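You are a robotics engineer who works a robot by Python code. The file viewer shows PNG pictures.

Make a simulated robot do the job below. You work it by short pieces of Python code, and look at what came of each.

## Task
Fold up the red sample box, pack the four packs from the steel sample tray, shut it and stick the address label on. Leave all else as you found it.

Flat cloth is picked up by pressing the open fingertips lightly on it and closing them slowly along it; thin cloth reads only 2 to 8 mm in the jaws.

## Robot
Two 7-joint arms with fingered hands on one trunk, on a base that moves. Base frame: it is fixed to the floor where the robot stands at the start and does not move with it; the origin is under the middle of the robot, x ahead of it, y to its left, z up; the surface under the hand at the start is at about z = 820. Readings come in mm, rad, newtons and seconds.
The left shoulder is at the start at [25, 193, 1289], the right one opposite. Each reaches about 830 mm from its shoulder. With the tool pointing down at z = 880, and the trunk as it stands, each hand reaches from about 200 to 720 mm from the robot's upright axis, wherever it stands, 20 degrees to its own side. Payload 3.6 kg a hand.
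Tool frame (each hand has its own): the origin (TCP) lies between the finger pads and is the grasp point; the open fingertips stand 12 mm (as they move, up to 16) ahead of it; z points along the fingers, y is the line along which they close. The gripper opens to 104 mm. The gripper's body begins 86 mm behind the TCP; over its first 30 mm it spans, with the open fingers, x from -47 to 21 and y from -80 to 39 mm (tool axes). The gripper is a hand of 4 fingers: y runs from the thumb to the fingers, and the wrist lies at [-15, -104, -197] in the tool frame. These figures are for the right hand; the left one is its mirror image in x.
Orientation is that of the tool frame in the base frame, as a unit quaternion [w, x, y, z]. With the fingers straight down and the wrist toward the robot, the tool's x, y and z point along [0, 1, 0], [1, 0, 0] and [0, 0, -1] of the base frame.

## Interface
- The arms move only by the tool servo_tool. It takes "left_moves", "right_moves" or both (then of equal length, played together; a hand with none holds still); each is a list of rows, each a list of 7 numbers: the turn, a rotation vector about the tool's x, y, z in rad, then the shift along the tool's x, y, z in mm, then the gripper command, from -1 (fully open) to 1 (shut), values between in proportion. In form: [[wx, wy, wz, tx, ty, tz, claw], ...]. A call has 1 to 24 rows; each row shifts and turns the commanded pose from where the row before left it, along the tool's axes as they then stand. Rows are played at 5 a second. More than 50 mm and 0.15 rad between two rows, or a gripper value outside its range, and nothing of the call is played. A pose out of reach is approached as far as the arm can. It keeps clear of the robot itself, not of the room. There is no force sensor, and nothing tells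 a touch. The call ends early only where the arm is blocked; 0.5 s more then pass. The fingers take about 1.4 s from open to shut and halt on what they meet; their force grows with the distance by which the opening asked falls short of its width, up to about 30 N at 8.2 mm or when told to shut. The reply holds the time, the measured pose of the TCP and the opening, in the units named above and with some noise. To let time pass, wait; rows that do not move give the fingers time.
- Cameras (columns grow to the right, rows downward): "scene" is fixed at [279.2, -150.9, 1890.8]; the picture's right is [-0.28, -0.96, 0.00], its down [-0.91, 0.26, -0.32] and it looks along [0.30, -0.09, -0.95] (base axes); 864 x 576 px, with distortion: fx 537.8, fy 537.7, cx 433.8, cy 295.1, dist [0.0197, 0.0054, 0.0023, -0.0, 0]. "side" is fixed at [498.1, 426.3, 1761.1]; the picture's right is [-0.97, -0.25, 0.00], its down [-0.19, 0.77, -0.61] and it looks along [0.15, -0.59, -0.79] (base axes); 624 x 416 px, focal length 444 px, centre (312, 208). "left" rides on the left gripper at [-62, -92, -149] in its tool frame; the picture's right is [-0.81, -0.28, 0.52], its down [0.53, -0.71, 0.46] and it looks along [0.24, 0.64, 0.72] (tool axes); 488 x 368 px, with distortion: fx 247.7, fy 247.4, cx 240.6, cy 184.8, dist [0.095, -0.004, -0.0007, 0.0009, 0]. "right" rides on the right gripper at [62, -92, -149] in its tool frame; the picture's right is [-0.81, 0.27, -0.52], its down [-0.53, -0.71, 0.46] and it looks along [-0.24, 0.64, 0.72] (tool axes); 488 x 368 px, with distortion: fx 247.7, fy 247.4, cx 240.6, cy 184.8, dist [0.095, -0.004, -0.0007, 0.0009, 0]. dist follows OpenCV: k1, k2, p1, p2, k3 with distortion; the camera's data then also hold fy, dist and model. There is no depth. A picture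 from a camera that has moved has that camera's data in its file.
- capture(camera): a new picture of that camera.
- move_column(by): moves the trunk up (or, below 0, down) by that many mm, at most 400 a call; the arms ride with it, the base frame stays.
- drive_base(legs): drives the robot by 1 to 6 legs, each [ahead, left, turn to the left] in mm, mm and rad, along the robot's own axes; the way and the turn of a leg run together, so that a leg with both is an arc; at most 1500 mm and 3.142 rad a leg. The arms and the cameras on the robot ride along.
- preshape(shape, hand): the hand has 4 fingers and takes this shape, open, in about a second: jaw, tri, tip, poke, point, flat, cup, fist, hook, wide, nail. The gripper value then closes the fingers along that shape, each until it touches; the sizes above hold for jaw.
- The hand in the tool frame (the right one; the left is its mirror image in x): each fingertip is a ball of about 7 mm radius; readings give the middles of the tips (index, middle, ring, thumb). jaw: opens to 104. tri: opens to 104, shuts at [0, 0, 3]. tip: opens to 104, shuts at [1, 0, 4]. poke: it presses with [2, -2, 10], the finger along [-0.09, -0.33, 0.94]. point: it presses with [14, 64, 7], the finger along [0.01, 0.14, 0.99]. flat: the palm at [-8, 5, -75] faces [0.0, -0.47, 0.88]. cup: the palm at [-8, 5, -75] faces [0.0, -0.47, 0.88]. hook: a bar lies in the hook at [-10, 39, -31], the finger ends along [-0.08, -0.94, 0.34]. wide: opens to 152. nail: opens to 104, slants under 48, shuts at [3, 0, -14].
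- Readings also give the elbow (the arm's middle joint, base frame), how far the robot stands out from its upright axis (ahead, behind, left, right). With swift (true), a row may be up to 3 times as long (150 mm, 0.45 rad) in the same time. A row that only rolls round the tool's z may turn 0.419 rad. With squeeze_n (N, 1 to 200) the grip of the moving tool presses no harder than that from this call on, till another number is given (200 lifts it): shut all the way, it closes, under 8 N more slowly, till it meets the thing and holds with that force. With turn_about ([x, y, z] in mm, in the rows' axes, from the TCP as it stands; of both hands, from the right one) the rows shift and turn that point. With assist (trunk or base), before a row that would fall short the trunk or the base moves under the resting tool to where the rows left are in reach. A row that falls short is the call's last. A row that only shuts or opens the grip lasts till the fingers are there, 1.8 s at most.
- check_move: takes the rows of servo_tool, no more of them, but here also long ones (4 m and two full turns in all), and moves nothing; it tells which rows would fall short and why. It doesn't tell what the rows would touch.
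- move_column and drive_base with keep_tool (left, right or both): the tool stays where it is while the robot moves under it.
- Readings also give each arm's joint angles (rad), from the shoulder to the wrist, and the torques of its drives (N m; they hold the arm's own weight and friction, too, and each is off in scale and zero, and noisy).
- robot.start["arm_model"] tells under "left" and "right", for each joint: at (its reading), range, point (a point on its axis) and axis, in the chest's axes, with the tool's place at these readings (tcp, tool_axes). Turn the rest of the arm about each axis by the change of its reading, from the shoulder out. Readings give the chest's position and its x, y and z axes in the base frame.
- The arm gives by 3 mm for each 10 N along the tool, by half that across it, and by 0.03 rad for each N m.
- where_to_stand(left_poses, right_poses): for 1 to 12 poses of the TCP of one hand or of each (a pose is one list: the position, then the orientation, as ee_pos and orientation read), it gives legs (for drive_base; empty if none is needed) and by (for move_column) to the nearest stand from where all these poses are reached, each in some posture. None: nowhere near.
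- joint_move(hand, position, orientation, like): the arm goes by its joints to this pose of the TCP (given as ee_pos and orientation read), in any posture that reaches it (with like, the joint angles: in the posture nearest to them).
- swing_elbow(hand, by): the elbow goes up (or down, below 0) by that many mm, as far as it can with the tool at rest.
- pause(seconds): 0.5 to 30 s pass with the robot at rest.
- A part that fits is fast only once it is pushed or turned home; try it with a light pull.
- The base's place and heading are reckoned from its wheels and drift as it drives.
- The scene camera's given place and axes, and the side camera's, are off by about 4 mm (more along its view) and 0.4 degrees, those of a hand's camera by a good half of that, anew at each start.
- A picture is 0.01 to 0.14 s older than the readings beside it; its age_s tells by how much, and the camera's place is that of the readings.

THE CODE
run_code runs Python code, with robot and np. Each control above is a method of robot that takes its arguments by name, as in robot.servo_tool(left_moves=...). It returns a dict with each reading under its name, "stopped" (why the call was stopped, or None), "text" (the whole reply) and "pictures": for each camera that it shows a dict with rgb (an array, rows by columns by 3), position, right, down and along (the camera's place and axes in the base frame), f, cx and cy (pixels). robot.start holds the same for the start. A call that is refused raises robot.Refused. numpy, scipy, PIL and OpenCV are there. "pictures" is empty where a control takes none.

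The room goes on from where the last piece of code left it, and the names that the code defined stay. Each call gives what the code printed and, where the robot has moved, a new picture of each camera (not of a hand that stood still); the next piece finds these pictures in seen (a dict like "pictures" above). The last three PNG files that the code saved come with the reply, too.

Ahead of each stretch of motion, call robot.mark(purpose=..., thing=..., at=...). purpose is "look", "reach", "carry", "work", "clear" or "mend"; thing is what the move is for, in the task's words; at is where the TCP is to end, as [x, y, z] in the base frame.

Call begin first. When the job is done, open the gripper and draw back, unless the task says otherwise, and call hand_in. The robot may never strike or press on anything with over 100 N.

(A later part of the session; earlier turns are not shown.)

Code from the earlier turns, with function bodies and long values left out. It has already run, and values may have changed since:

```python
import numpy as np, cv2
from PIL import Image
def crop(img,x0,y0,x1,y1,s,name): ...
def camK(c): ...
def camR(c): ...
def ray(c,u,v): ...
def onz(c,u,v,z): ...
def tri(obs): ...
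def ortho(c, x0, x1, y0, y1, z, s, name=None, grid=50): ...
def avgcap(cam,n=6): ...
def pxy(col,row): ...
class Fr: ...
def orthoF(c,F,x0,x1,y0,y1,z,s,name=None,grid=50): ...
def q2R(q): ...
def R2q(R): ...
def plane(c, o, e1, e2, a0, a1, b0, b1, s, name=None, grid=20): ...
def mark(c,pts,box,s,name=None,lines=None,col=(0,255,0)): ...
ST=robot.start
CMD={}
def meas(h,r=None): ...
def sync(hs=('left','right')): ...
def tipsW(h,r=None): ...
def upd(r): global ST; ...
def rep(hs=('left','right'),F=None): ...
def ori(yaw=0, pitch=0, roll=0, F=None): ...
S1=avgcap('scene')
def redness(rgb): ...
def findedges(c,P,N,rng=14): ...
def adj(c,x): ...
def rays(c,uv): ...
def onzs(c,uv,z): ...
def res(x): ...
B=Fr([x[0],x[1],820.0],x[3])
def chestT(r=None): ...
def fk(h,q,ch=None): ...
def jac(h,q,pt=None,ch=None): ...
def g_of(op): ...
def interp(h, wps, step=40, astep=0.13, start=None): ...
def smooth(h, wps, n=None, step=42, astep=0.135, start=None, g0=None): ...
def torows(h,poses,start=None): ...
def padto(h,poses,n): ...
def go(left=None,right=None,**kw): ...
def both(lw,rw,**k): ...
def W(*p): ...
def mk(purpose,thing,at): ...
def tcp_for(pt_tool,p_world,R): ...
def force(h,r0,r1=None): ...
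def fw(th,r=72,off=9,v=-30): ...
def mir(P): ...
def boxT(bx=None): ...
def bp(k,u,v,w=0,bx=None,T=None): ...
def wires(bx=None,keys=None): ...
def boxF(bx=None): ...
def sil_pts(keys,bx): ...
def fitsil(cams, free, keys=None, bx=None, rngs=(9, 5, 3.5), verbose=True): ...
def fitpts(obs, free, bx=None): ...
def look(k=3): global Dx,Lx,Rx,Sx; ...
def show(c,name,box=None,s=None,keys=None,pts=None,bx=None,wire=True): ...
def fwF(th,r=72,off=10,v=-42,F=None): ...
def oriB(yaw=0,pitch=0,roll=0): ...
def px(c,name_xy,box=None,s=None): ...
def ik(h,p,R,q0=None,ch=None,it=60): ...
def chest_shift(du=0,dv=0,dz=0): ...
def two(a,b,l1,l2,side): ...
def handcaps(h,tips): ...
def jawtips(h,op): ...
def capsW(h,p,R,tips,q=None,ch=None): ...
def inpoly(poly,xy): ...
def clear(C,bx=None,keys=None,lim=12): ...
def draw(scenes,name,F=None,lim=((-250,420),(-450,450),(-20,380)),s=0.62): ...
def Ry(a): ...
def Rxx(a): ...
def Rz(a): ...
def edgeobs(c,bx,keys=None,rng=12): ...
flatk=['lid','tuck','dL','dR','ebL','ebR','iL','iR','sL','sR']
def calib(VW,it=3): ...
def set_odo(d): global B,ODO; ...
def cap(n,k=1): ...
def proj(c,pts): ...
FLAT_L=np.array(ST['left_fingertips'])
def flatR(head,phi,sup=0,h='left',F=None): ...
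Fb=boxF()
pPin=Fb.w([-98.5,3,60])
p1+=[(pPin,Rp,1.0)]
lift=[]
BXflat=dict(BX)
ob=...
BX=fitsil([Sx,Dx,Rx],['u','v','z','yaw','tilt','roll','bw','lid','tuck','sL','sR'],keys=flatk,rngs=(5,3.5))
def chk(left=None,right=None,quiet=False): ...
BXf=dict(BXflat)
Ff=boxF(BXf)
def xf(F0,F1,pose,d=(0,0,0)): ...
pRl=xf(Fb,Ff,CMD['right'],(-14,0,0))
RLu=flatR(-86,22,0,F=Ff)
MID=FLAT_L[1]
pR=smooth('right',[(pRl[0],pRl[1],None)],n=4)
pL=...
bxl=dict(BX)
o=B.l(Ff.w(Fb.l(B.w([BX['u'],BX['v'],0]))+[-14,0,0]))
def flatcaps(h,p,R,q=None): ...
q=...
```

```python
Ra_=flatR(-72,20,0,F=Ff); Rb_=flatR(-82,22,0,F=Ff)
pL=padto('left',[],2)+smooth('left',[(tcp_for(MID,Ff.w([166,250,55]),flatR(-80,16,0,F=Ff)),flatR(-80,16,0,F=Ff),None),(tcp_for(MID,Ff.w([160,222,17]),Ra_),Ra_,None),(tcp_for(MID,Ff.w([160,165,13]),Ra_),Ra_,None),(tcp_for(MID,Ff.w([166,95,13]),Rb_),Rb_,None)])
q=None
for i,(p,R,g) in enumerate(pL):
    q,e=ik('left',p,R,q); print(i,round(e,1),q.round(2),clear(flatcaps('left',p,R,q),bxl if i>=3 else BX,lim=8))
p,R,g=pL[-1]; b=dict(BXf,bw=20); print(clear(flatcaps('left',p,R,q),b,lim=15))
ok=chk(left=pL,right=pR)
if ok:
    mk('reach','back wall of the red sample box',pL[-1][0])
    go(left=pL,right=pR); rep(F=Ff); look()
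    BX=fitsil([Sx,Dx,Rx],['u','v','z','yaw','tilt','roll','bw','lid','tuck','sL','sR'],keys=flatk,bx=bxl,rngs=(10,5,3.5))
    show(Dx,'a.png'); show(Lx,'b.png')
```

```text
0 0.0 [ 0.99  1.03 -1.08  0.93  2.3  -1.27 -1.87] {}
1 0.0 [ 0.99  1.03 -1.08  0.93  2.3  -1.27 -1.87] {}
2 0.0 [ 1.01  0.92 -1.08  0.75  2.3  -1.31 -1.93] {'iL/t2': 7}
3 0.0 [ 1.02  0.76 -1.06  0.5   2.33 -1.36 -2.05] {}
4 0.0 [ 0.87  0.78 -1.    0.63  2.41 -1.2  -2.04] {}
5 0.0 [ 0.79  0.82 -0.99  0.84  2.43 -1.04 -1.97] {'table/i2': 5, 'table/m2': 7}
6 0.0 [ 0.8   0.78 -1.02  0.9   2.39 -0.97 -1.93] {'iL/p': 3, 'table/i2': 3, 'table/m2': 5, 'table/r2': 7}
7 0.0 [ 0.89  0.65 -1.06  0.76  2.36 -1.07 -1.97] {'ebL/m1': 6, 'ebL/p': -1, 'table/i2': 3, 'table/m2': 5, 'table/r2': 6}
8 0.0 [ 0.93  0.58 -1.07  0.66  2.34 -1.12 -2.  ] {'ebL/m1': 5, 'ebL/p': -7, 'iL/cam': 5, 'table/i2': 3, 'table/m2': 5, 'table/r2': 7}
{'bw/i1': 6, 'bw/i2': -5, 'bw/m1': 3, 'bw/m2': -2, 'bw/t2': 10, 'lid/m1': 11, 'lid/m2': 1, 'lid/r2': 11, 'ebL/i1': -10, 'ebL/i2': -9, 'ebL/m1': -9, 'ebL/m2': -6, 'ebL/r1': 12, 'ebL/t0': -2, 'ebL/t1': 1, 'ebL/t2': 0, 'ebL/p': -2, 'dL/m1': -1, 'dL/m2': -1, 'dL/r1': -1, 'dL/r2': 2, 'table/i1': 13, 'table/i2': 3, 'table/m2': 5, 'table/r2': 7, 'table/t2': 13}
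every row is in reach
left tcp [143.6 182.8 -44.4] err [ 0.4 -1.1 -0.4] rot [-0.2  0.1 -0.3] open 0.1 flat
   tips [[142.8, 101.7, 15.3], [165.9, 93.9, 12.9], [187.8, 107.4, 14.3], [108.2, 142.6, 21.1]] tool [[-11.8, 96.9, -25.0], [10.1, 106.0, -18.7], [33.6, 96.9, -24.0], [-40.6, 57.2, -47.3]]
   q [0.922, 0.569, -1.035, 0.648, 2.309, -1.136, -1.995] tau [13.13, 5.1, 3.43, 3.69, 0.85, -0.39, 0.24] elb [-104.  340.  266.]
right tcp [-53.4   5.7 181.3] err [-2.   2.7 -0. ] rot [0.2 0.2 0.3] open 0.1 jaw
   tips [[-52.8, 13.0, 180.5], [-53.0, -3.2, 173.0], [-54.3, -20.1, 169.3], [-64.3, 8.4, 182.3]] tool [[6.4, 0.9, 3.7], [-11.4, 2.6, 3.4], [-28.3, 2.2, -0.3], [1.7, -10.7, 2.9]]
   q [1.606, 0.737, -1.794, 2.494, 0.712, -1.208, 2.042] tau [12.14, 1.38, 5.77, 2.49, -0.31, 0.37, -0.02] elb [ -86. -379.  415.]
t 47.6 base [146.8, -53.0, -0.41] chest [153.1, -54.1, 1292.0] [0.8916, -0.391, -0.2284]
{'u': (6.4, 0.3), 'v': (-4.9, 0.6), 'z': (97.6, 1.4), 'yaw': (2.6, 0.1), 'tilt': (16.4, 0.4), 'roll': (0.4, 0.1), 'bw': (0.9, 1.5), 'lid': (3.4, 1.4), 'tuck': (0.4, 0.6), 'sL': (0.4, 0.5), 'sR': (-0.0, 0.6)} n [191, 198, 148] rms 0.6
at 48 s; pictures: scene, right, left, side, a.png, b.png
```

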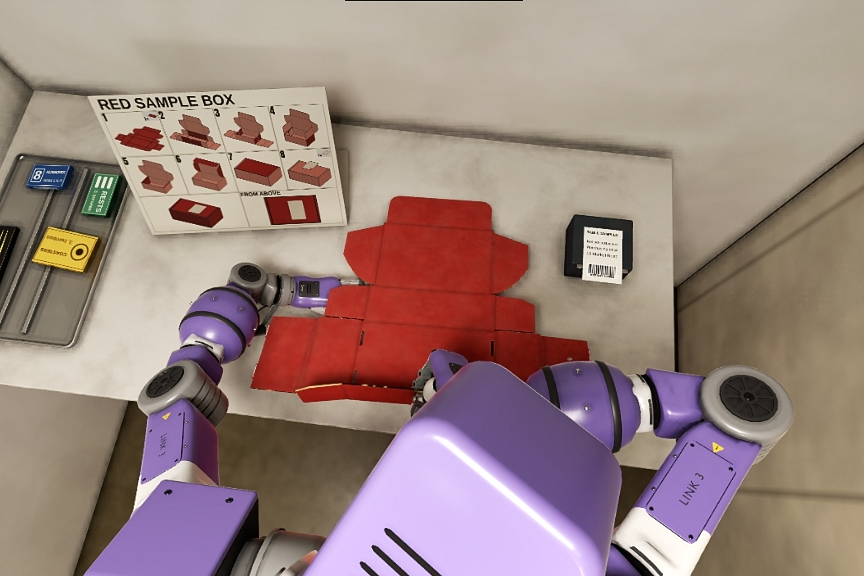

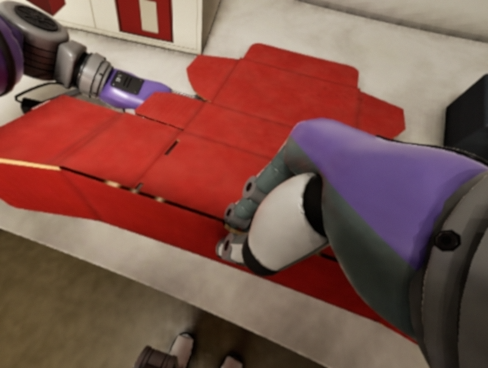

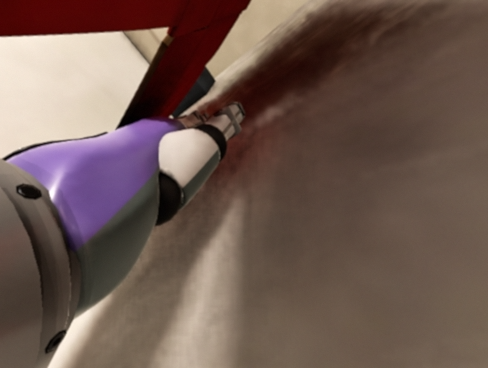

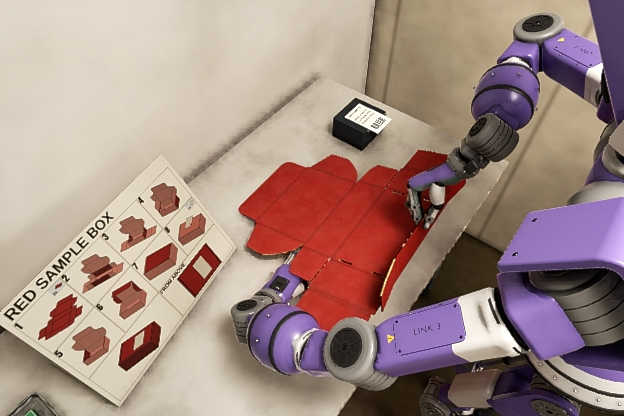

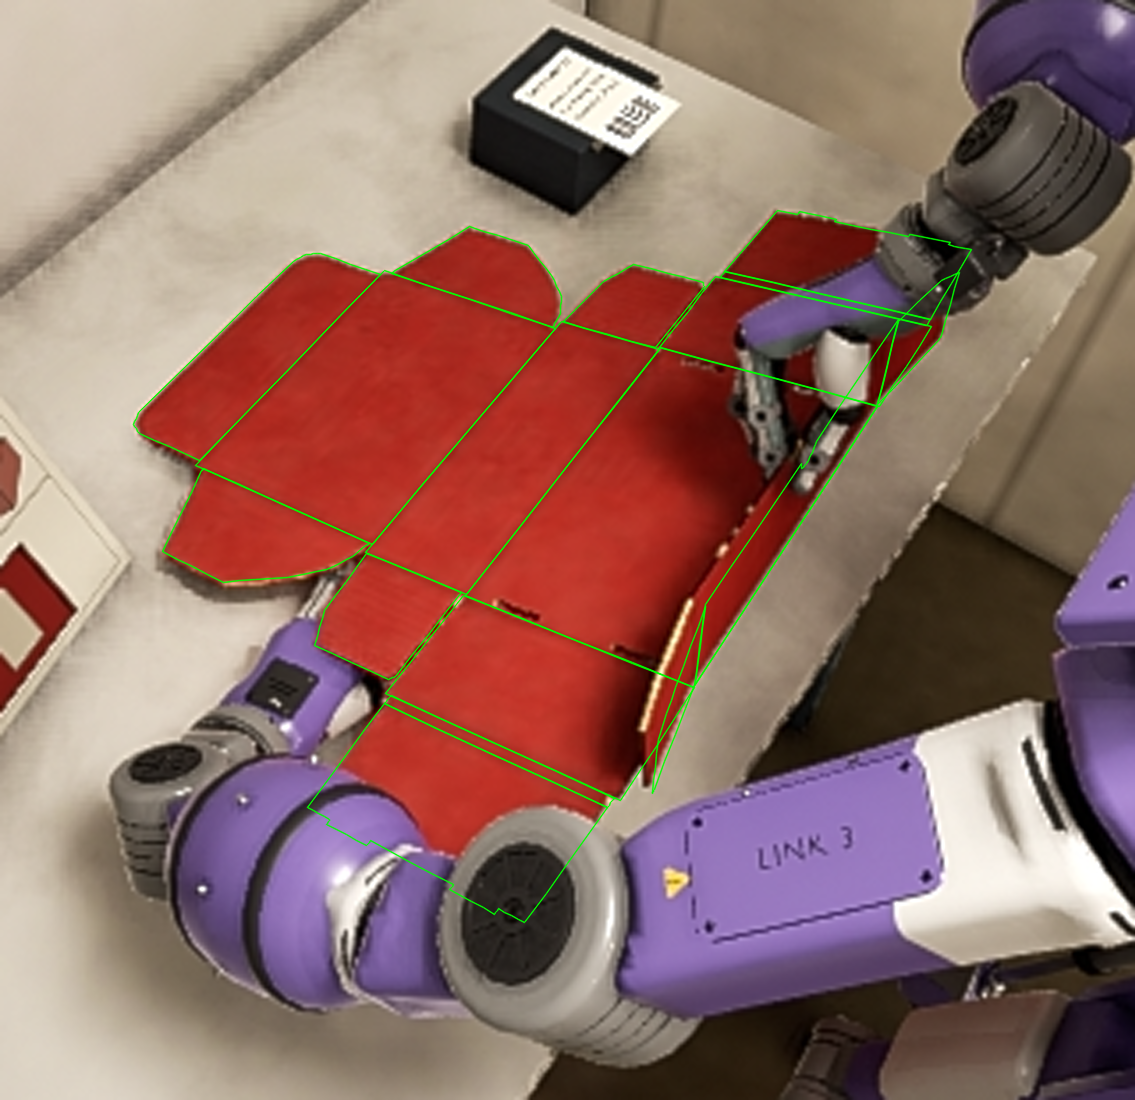

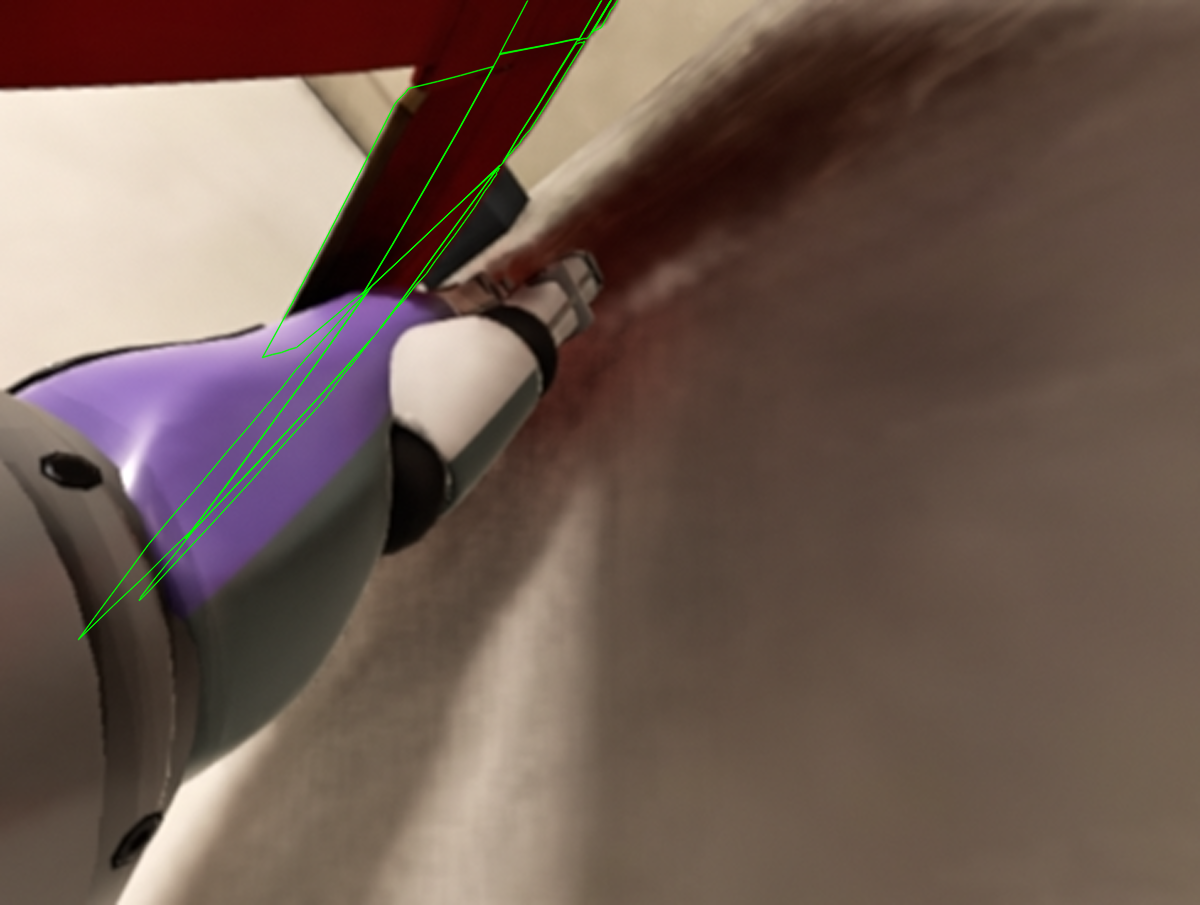

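```python
print('cam',Ff.l(Lx['position']))
crop(Rx['rgb'],0,0,220,170,5,'a.png')
THB=FLAT_L[3]
def bwpose(th,F,r=72,v=100,head=-88,phi=22,off=9.5):
    t=np.radians(th); R=flatR(head,phi,0,F=F)
    return tcp_for(THB,F.w([82+r*np.cos(t)+off*np.sin(t),v,1.5+r*np.sin(t)-off*np.cos(t)]),R),R
Rh=ori(86,0,-42,Ff); JT=jawtips('right',104)
pH=tcp_for((JT[0]+JT[3])/2,Ff.w([-36,-35,10]),Rh)
print(Ff.l(JT@Rh.T+pH))
qR,e=ik('right',pH,Rh); print(qR.round(2),e)
CR=capsW('right',pH,Rh,JT,qR); sc_=[]
q=None
for th in (25,45,70,95,120,140):
    p,R=bwpose(th,Ff,v=np.interp(th,[25,70],[135,100])); q,e=ik('left',p,R,q); b=dict(BXf,bw=th,fw=60)
    CL=flatcaps('left',p,R,q); print(th,round(e,1),q.round(2),clear(CL,b,lim=4),'R:',clear(CR,b,lim=4))
    if th in (45,95,140): sc_.append((b,[CL,CR]))
draw(sc_,'b.png',Ff)
```

```text
cam [ 59.478 320.608  59.758]
[[-33.74   24.487   7.621]
 [-20.47   23.559  18.253]
 [-10.467  23.862  32.601]
 [-38.26  -94.487  12.379]]
[ 1.49  0.51 -2.54  2.14 -0.59 -1.03  1.01] 0.005777046370003559
25 23.7 [ 1.1   0.33 -0.98  0.19  2.17 -1.32 -2.13] {'bw/t2': 4, 'ebL/t1': -1, 'ebL/t2': 0, 'dL/i1': 3, 'dL/m1': 3, 'dL/p': -5} R: {'base/i2': -3, 'base/t2': 1, 'fw/p': 2, 'table/i2': 0}
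45 3.4 [ 1.13  0.32 -0.97  0.19  2.16 -1.36 -2.1 ] {'bw/t2': 0, 'ebL/t1': 1, 'ebL/t2': 1, 'dL/p': 0} R: {'base/i2': -3, 'base/t2': 1, 'fw/p': 2, 'table/i2': 0}
70 0.0 [ 0.97  0.56 -0.99  0.83  2.15 -1.14 -1.81] {'bw/t2': 0} R: {'base/i2': -3, 'base/t2': 1, 'fw/p': 2, 'table/i2': 0}
95 0.0 [ 0.88  0.69 -0.99  1.09  2.15 -1.05 -1.72] {'bw/t2': 0} R: {'base/i2': -3, 'base/t2': 1, 'fw/p': 2, 'table/i2': 0}
120 0.0 [ 0.8   0.76 -0.99  1.24  2.15 -0.98 -1.7 ] {'bw/t2': 0} R: {'base/i2': -3, 'base/t2': 1, 'fw/p': 2, 'table/i2': 0}
140 0.0 [ 0.74  0.78 -0.99  1.29  2.15 -0.93 -1.72] {'bw/t2': 0} R: {'base/i2': -3, 'base/t2': 1, 'fw/p': 2, 'lid/p': 2, 'lid/flange': -3, 'tuck/flange': -4, 'tuck/wrist': -21, 'tuck/fore': -10, 'table/i2': 0}
at 48 s; pictures: a.png, b.png
```

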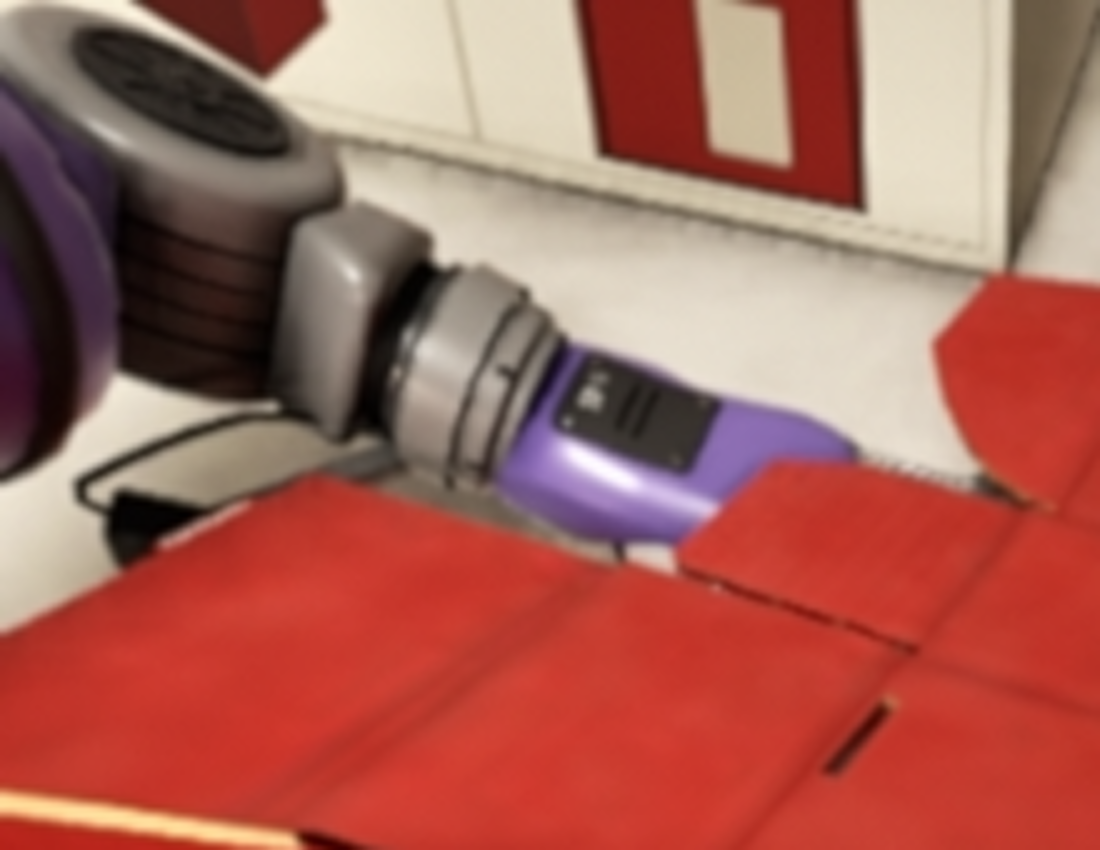

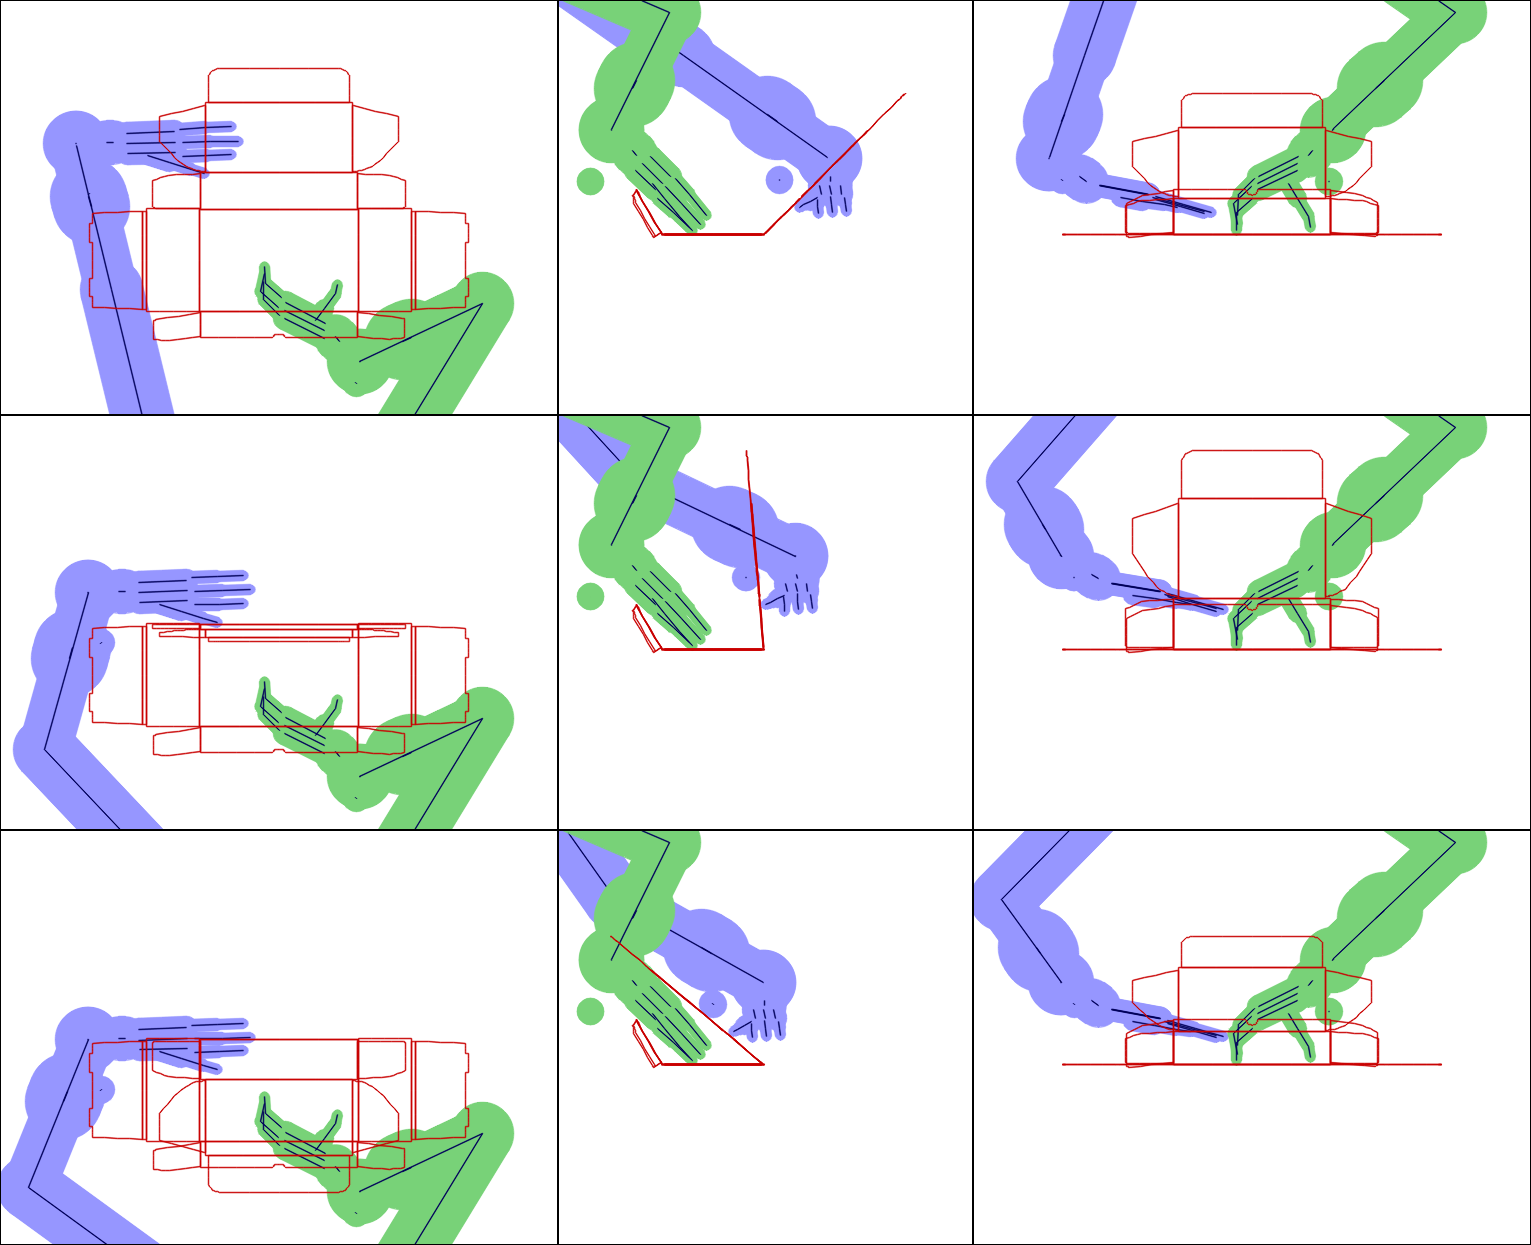

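```python
low=[]
for h_,tl,du in ((85,20,8),(50,10,2),(20,0,0),(6,-4,0),(0,-6,0)):
    th=np.radians(74+tl); low.append((Ff.w([-82+du-60*np.cos(th),3,2+h_+60*np.sin(th)]),ori(0,16-tl,0,Ff)@Ry(25),1.0))
pR=interp('right',low,step=45,astep=0.149)
if chk(right=pR):
    mk('work','red sample box',pR[-1][0])
    go(right=pR); rep(F=Ff); look()
    BX=fitsil([Sx,Dx,Rx],['u','v','z','yaw','tilt','roll','bw','lid','tuck','sL','sR'],keys=flatk,bx=dict(BXf,tilt=-8,z=13),rngs=(14,8,5,3.5))
    show(Dx,'a.png'); show(Lx,'b.png',wire=False); show(Rx,'c.png')
```

```text
right hand would fall short: row 1, 2, 3, 4, 5, 6, 7, 8 (row 1: joint 4 at its end (1 is at the shoulder); short by 12.0 mm and 0.07 rad; another posture of the arm reaches the last pose; with assist the robot looks for a place from which the rows are in reach)
at 48 s; pictures: scene, side
```

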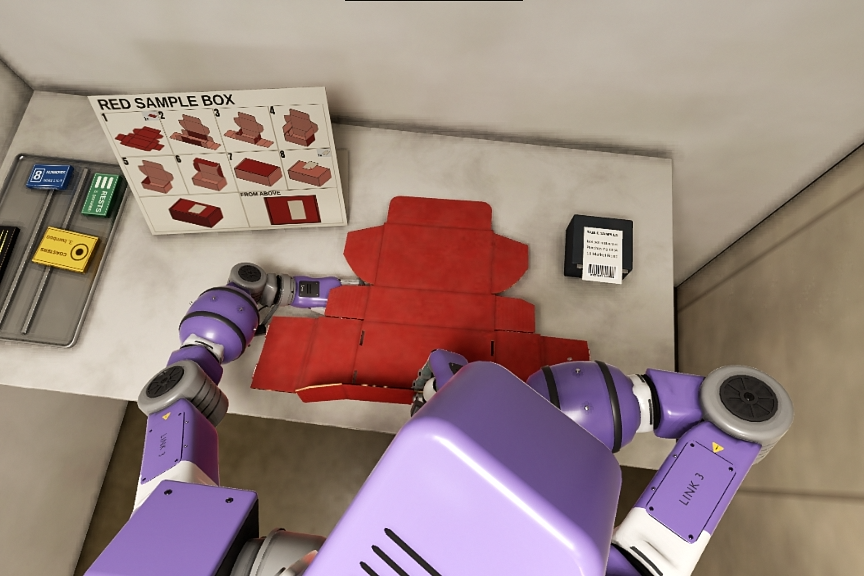

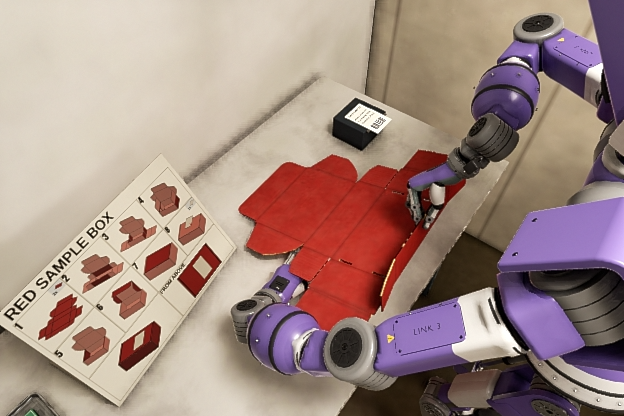

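```python
low=[]
for h_,tl,du in ((85,30,12),(50,27,6),(20,20,2),(5,14,0),(-1,12,0)):
    th=np.radians(74+tl); low.append((Ff.w([-82+du-60*np.cos(th),3,2+h_+60*np.sin(th)]),ori(0,16-tl,0,Ff)@Ry(25),1.0))
pR=interp('right',low,step=45,astep=0.149)
if chk(right=pR):
    mk('work','red sample box',pR[-1][0])
    go(right=pR); rep(F=Ff); look()
    BX=fitsil([Sx,Dx,Rx],['u','v','z','yaw','tilt','roll','bw','lid','tuck','sL','sR'],keys=flatk,bx=dict(BXf,tilt=-8,z=13),rngs=(14,8,5,3.5))
    show(Dx,'a.png'); show(Lx,'b.png',wire=False); show(Rx,'c.png')
```

```text
every row is in reach
left tcp [143.9 183.3 -44.6] err [ 0.6 -0.7 -0.6] rot [-0.2  0.1 -0.2] open 0.1 flat
   tips [[143.4, 102.9, 13.9], [166.4, 94.4, 12.7], [188.3, 107.9, 14.1], [108.6, 142.9, 20.9]] tool [[-11.5, 95.7, -24.2], [10.1, 106.0, -18.7], [33.6, 96.9, -24.0], [-40.6, 57.2, -47.3]]
   q [0.92, 0.567, -1.037, 0.642, 2.309, -1.136, -1.998] tau [13.89, 3.89, 3.69, 3.4, 1.06, -0.63, 0.18] elb [-104.  340.  266.]
right tcp [-87.3   7.8  59.7] err [-1.1  4.8 -1.2] rot [-0.1 -0.1  0.3] open 0.1 jaw
   tips [[-86.4, 15.2, 59.1], [-85.0, -1.2, 52.1], [-85.6, -17.5, 49.8], [-99.5, 9.6, 56.7]] tool [[6.4, 0.9, 3.7], [-11.4, 1.7, 3.2], [-27.2, 0.8, -1.6], [0.8, -12.4, 2.7]]
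   q [1.136, 0.679, -2.077, 2.36, -0.307, -1.318, 2.178] tau [7.87, 2.36, 2.73, 4.83, -0.25, -0.26, -0.06] elb [-138. -366.  300.]
t 49.1 base [146.8, -53.0, -0.41] chest [152.4, -54.6, 1292.9] [0.8919, -0.3912, -0.2268]
{'u': (2.7, 0.7), 'v': (-9.6, 0.4), 'z': (5.3, 3.0), 'yaw': (-0.7, 0.1), 'tilt': (-8.1, 1.2), 'roll': (0.5, 0.1), 'bw': (9.4, 2.1), 'lid': (-10.2, 2.0), 'tuck': (0.8, 0.7), 'sL': (3.7, 1.1), 'sR': (4.7, 1.1)} n [183, 152, 131] rms 0.61
at 49 s; pictures: scene, right, side, a.png, b.png, c.png
```

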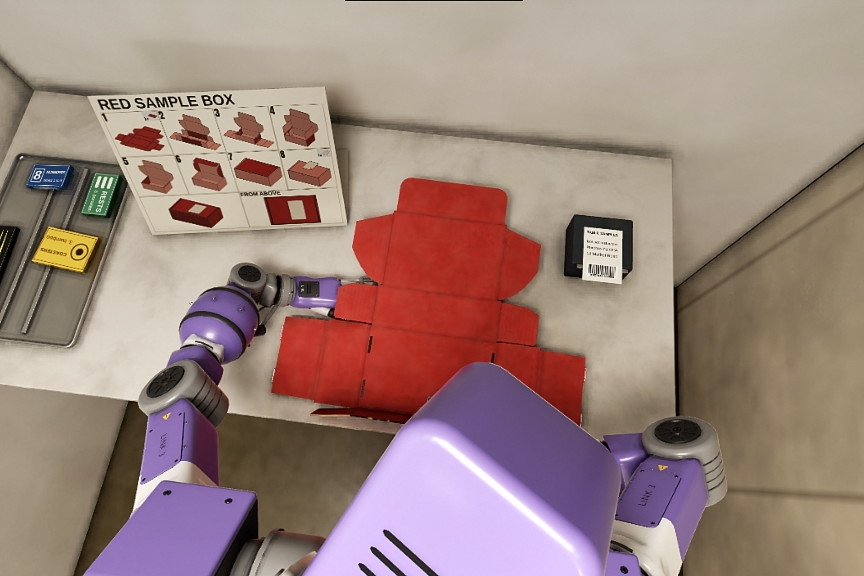

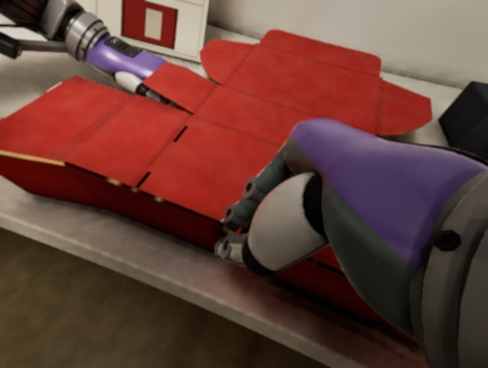

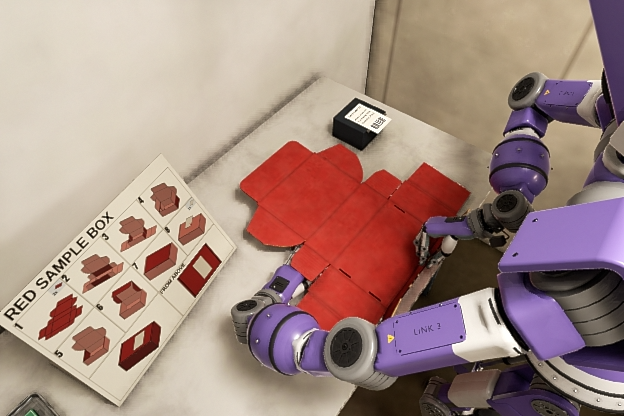

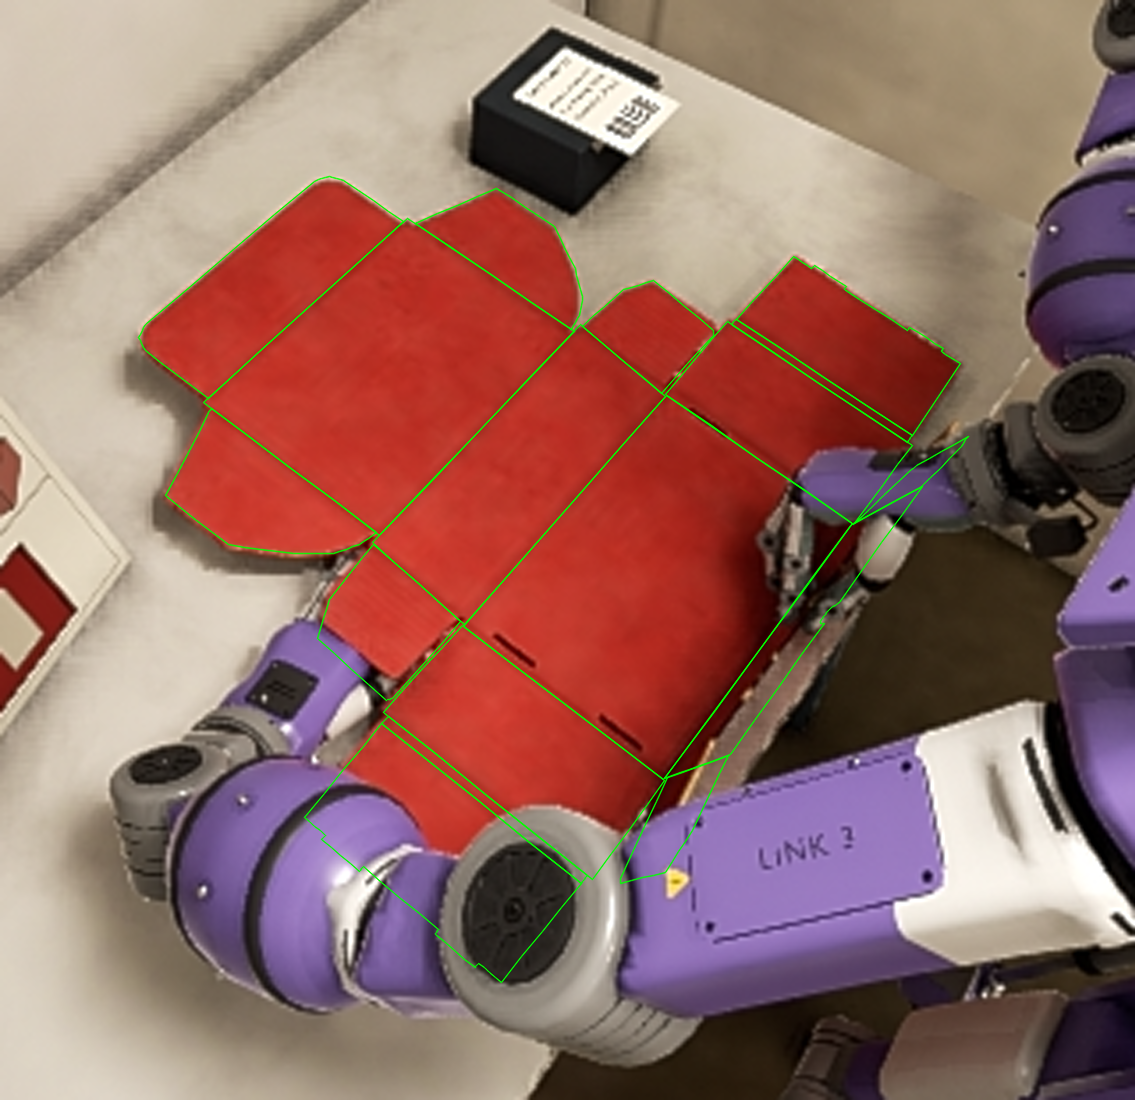

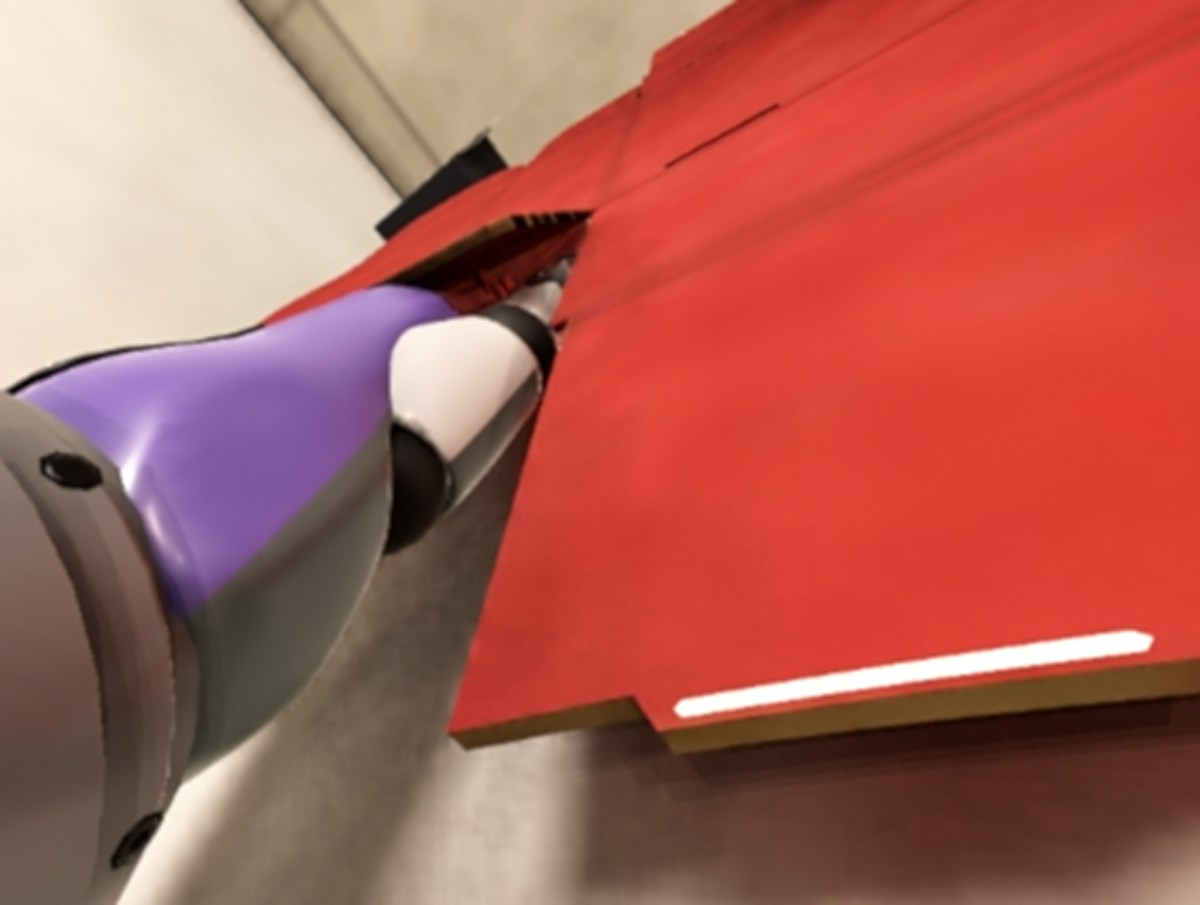

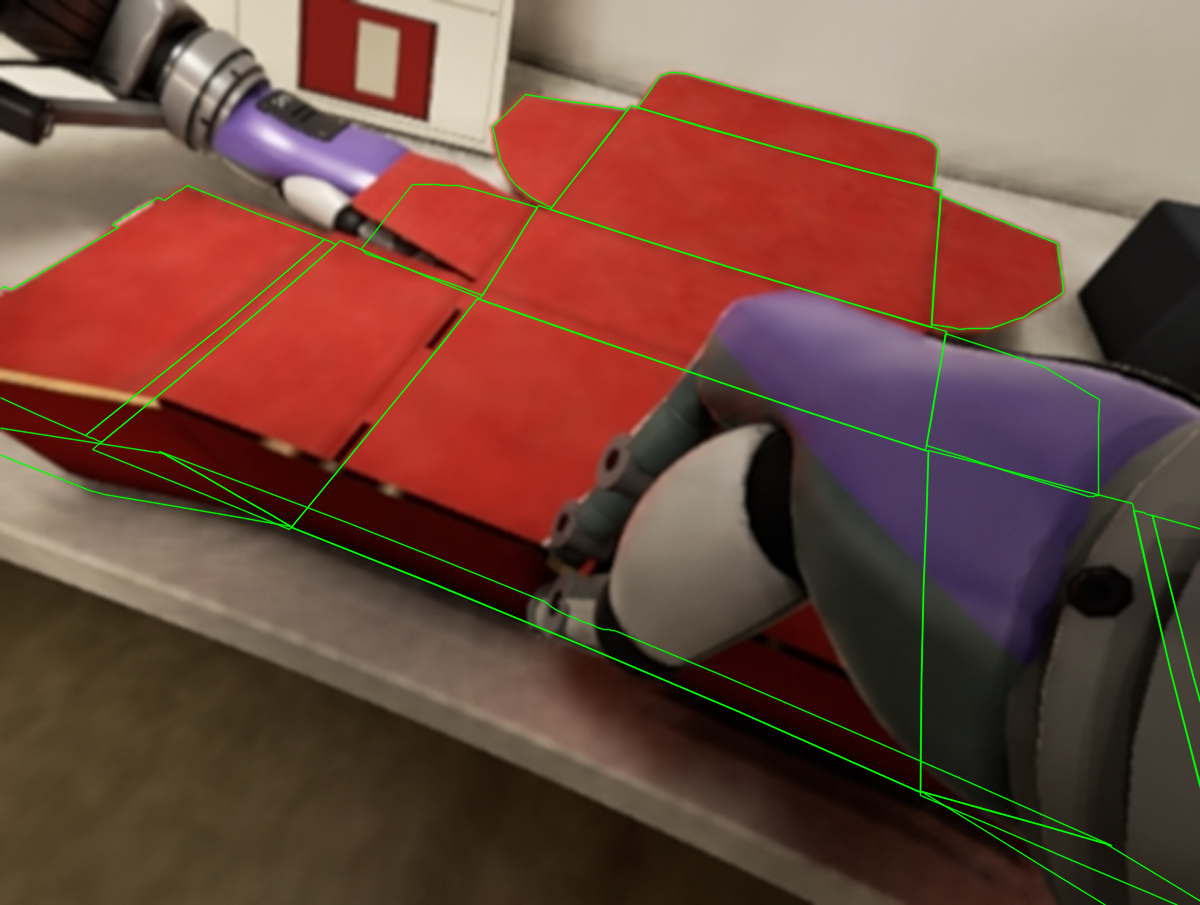

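```python
BX.update(u=1.0,v=-9.6,yaw=-0.7,z=13,tilt=-8,bw=0,lid=0,tuck=0,sL=0,sR=0,roll=0,fw=74)
Fb=boxF(); Rh=ori(86,3,-40,Fb)
def hold(z,u=-34,v=-48): return tcp_for((JT[0]+JT[3])/2,Fb.w([u,v,z]),Rh)
R_=CMD['right'][1]
pR=[(CMD['right'][0],R_,g_of(34))]
pR+=smooth('right',[(Fb.w([-76,2,108]),ori(5,-4,0,Fb)@Ry(22),g_of(50)),(Fb.w([-30,-25,108]),ori(45,-4,-8,Fb),g_of(85)),(hold(62,-20),ori(80,3,-30,Fb),-1),(hold(24),Rh,-1)],g0=g_of(34))
pR+=interp('right',[(hold(3),Rh,-1,7)],start=pR[-1][:2]); pR=[(p,R,(-1 if i>=len(pR)-3 else g)) for i,(p,R,g) in enumerate(pR)]
q=None
for i,(p,R,g) in enumerate(pR):
    q,e=ik('right',p,R,q); print(i,round(e,1),q.round(2),clear(capsW('right',p,R,jawtips('right',52*(1-g)),q),lim=3))
ok=chk(right=pR)
```

```text
0 0.0 [ 1.14  0.69 -2.08  2.36 -0.3  -1.31  2.18] {'fw/t2': 1}
1 0.0 [ 1.25  0.69 -2.02  2.44 -0.07 -1.33  2.12] {}
2 0.0 [ 1.37  0.69 -1.97  2.46  0.16 -1.31  2.03] {}
3 0.0 [ 1.44  0.67 -2.    2.43  0.22 -1.27  1.92] {}
4 0.0 [ 1.51  0.65 -2.02  2.41  0.27 -1.23  1.81] {}
5 0.0 [ 1.57  0.63 -2.05  2.39  0.32 -1.2   1.7 ] {}
6 0.0 [ 1.63  0.61 -2.09  2.37  0.36 -1.17  1.59] {}
7 0.0 [ 1.68  0.59 -2.12  2.36  0.39 -1.15  1.49] {}
8 0.0 [ 1.73  0.56 -2.16  2.35  0.41 -1.13  1.39] {}
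9 0.0 [ 1.75  0.57 -2.21  2.36  0.34 -1.1   1.32] {}
10 0.0 [ 1.75  0.59 -2.26  2.37  0.22 -1.06  1.25] {}
11 0.0 [ 1.74  0.61 -2.31  2.37  0.09 -1.01  1.18] {}
12 0.0 [ 1.73  0.64 -2.37  2.35 -0.04 -0.95  1.12] {}
13 0.0 [ 1.71  0.65 -2.41  2.32 -0.18 -0.89  1.07] {}
14 0.0 [ 1.67  0.66 -2.45  2.28 -0.32 -0.84  1.03] {}
15 0.0 [ 1.56  0.65 -2.47  2.22 -0.52 -0.9   1.  ] {}
16 0.0 [ 1.5   0.64 -2.48  2.18 -0.62 -0.93  1.  ] {}
17 0.0 [ 1.48  0.63 -2.48  2.16 -0.63 -0.92  1.01] {'base/i2': -1, 'base/t2': -1, 'fw/p': 2}
18 0.0 [ 1.46  0.63 -2.47  2.13 -0.64 -0.92  1.02] {'base/i2': -8, 'base/m2': 0, 'base/t2': -8, 'fw/p': -2, 'table/i2': 2, 'table/t2': 2}
19 0.0 [ 1.44  0.62 -2.47  2.11 -0.66 -0.92  1.03] {'base/i2': -9, 'base/m2': -6, 'base/t2': -9, 'fw/p': -7, 'table/i2': -5, 'table/t2': -5}
every row is in reach
at 49 s; pictures: scene, side
```

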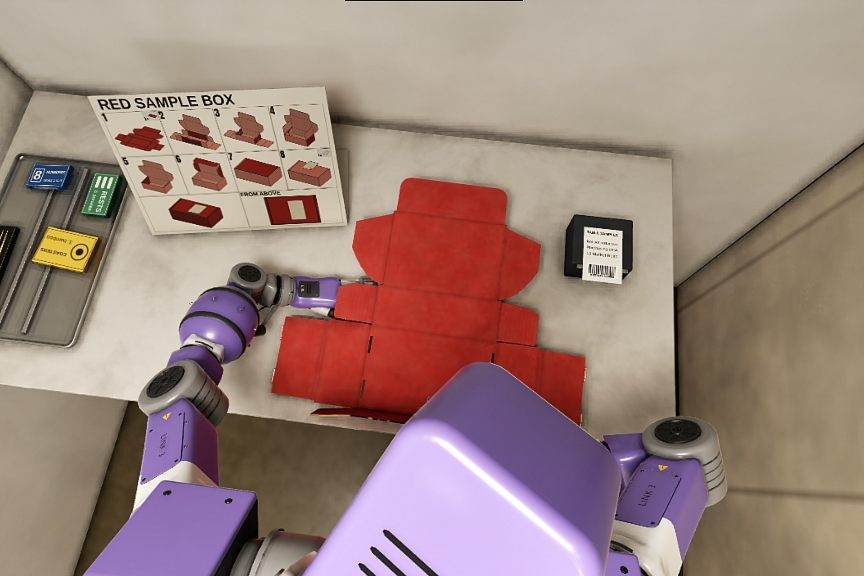

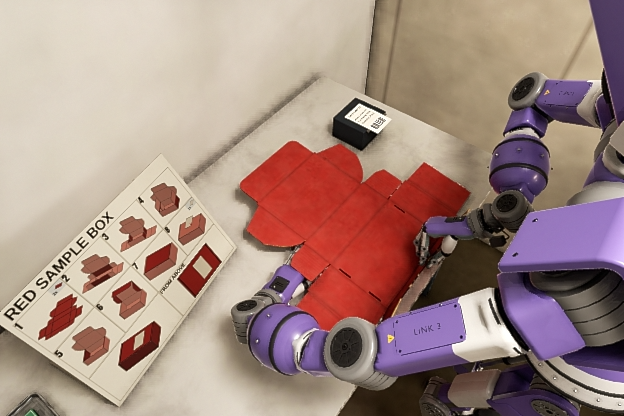

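```python
mk('reach','floor of the red sample box',pR[-1][0])
go(right=pR[:17],squeeze_n=200); r0=ST
go(right=pR[17:]); rep(F=Fb); print(force('right',r0)); look()
BX.update(z=1.5,tilt=0,bw=25,ebL=15)
BX=fitsil([Sx,Dx,Rx],['u','v','z','yaw','tilt','bw','lid','tuck','dL','ebL'],keys=flatk,rngs=(16,8,5,3.5))
show(Dx,'a.png'); show(Lx,'b.png',wire=False); show(Rx,'c.png')
```

```text
left tcp [124.  196.6 -46.7] err [-1.  -0.8 -2.7] rot [0.3 0.2 0. ] open 0.1 flat
   tips [[129.8, 116.7, 8.9], [153.9, 109.6, 12.5], [172.8, 122.9, 11.7], [92.0, 153.3, 17.1]] tool [[-10.7, 94.3, -22.3], [11.4, 106.7, -21.3], [32.6, 97.9, -24.0], [-40.3, 56.9, -45.9]]
   q [0.922, 0.567, -1.038, 0.642, 2.306, -1.133, -1.993] tau [15.89, 4.94, 3.6, 5.03, 1.49, -1.4, 0.2] elb [-131.  342.  267.]
right tcp [-35.6 -44.6  13.3] err [-2.3  3.1  6.4] rot [ 0.4 -0.1  0.4] open 100.2 jaw
   tips [[-34.6, 14.5, 11.4], [-22.6, 13.3, 20.0], [-12.3, 13.7, 33.8], [-33.5, -105.0, 12.7]] tool [[3.6, 58.9, 3.0], [-11.2, 58.5, 4.2], [-27.9, 59.8, 0.3], [-4.4, -60.3, 0.8]]
   q [1.234, 0.782, -2.182, 2.133, -0.59, -0.775, 0.752] tau [6.75, 3.25, 0.64, -0.01, 1.05, 0.16, 0.25] elb [-120. -390.  326.]
t 55.1 base [146.7, -53.0, -0.41] chest [151.9, -54.6, 1292.6] [0.8917, -0.3912, -0.2275]
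[-3.2 -2.  15.5]
{'u': (10.2, 0.3), 'v': (-19.0, 0.4), 'z': (17.4, 1.1), 'yaw': (-0.7, 0.1), 'tilt': (-6.3, 1.3), 'bw': (-4.7, 2.4), 'lid': (6.7, 1.9), 'tuck': (-3.2, 1.0), 'dL': (-2.8, 1.8), 'ebL': (16.2, 4.1)} n [197, 162, 46] rms 0.64
at 55 s; pictures: scene, right, side, a.png, b.png, c.png
```

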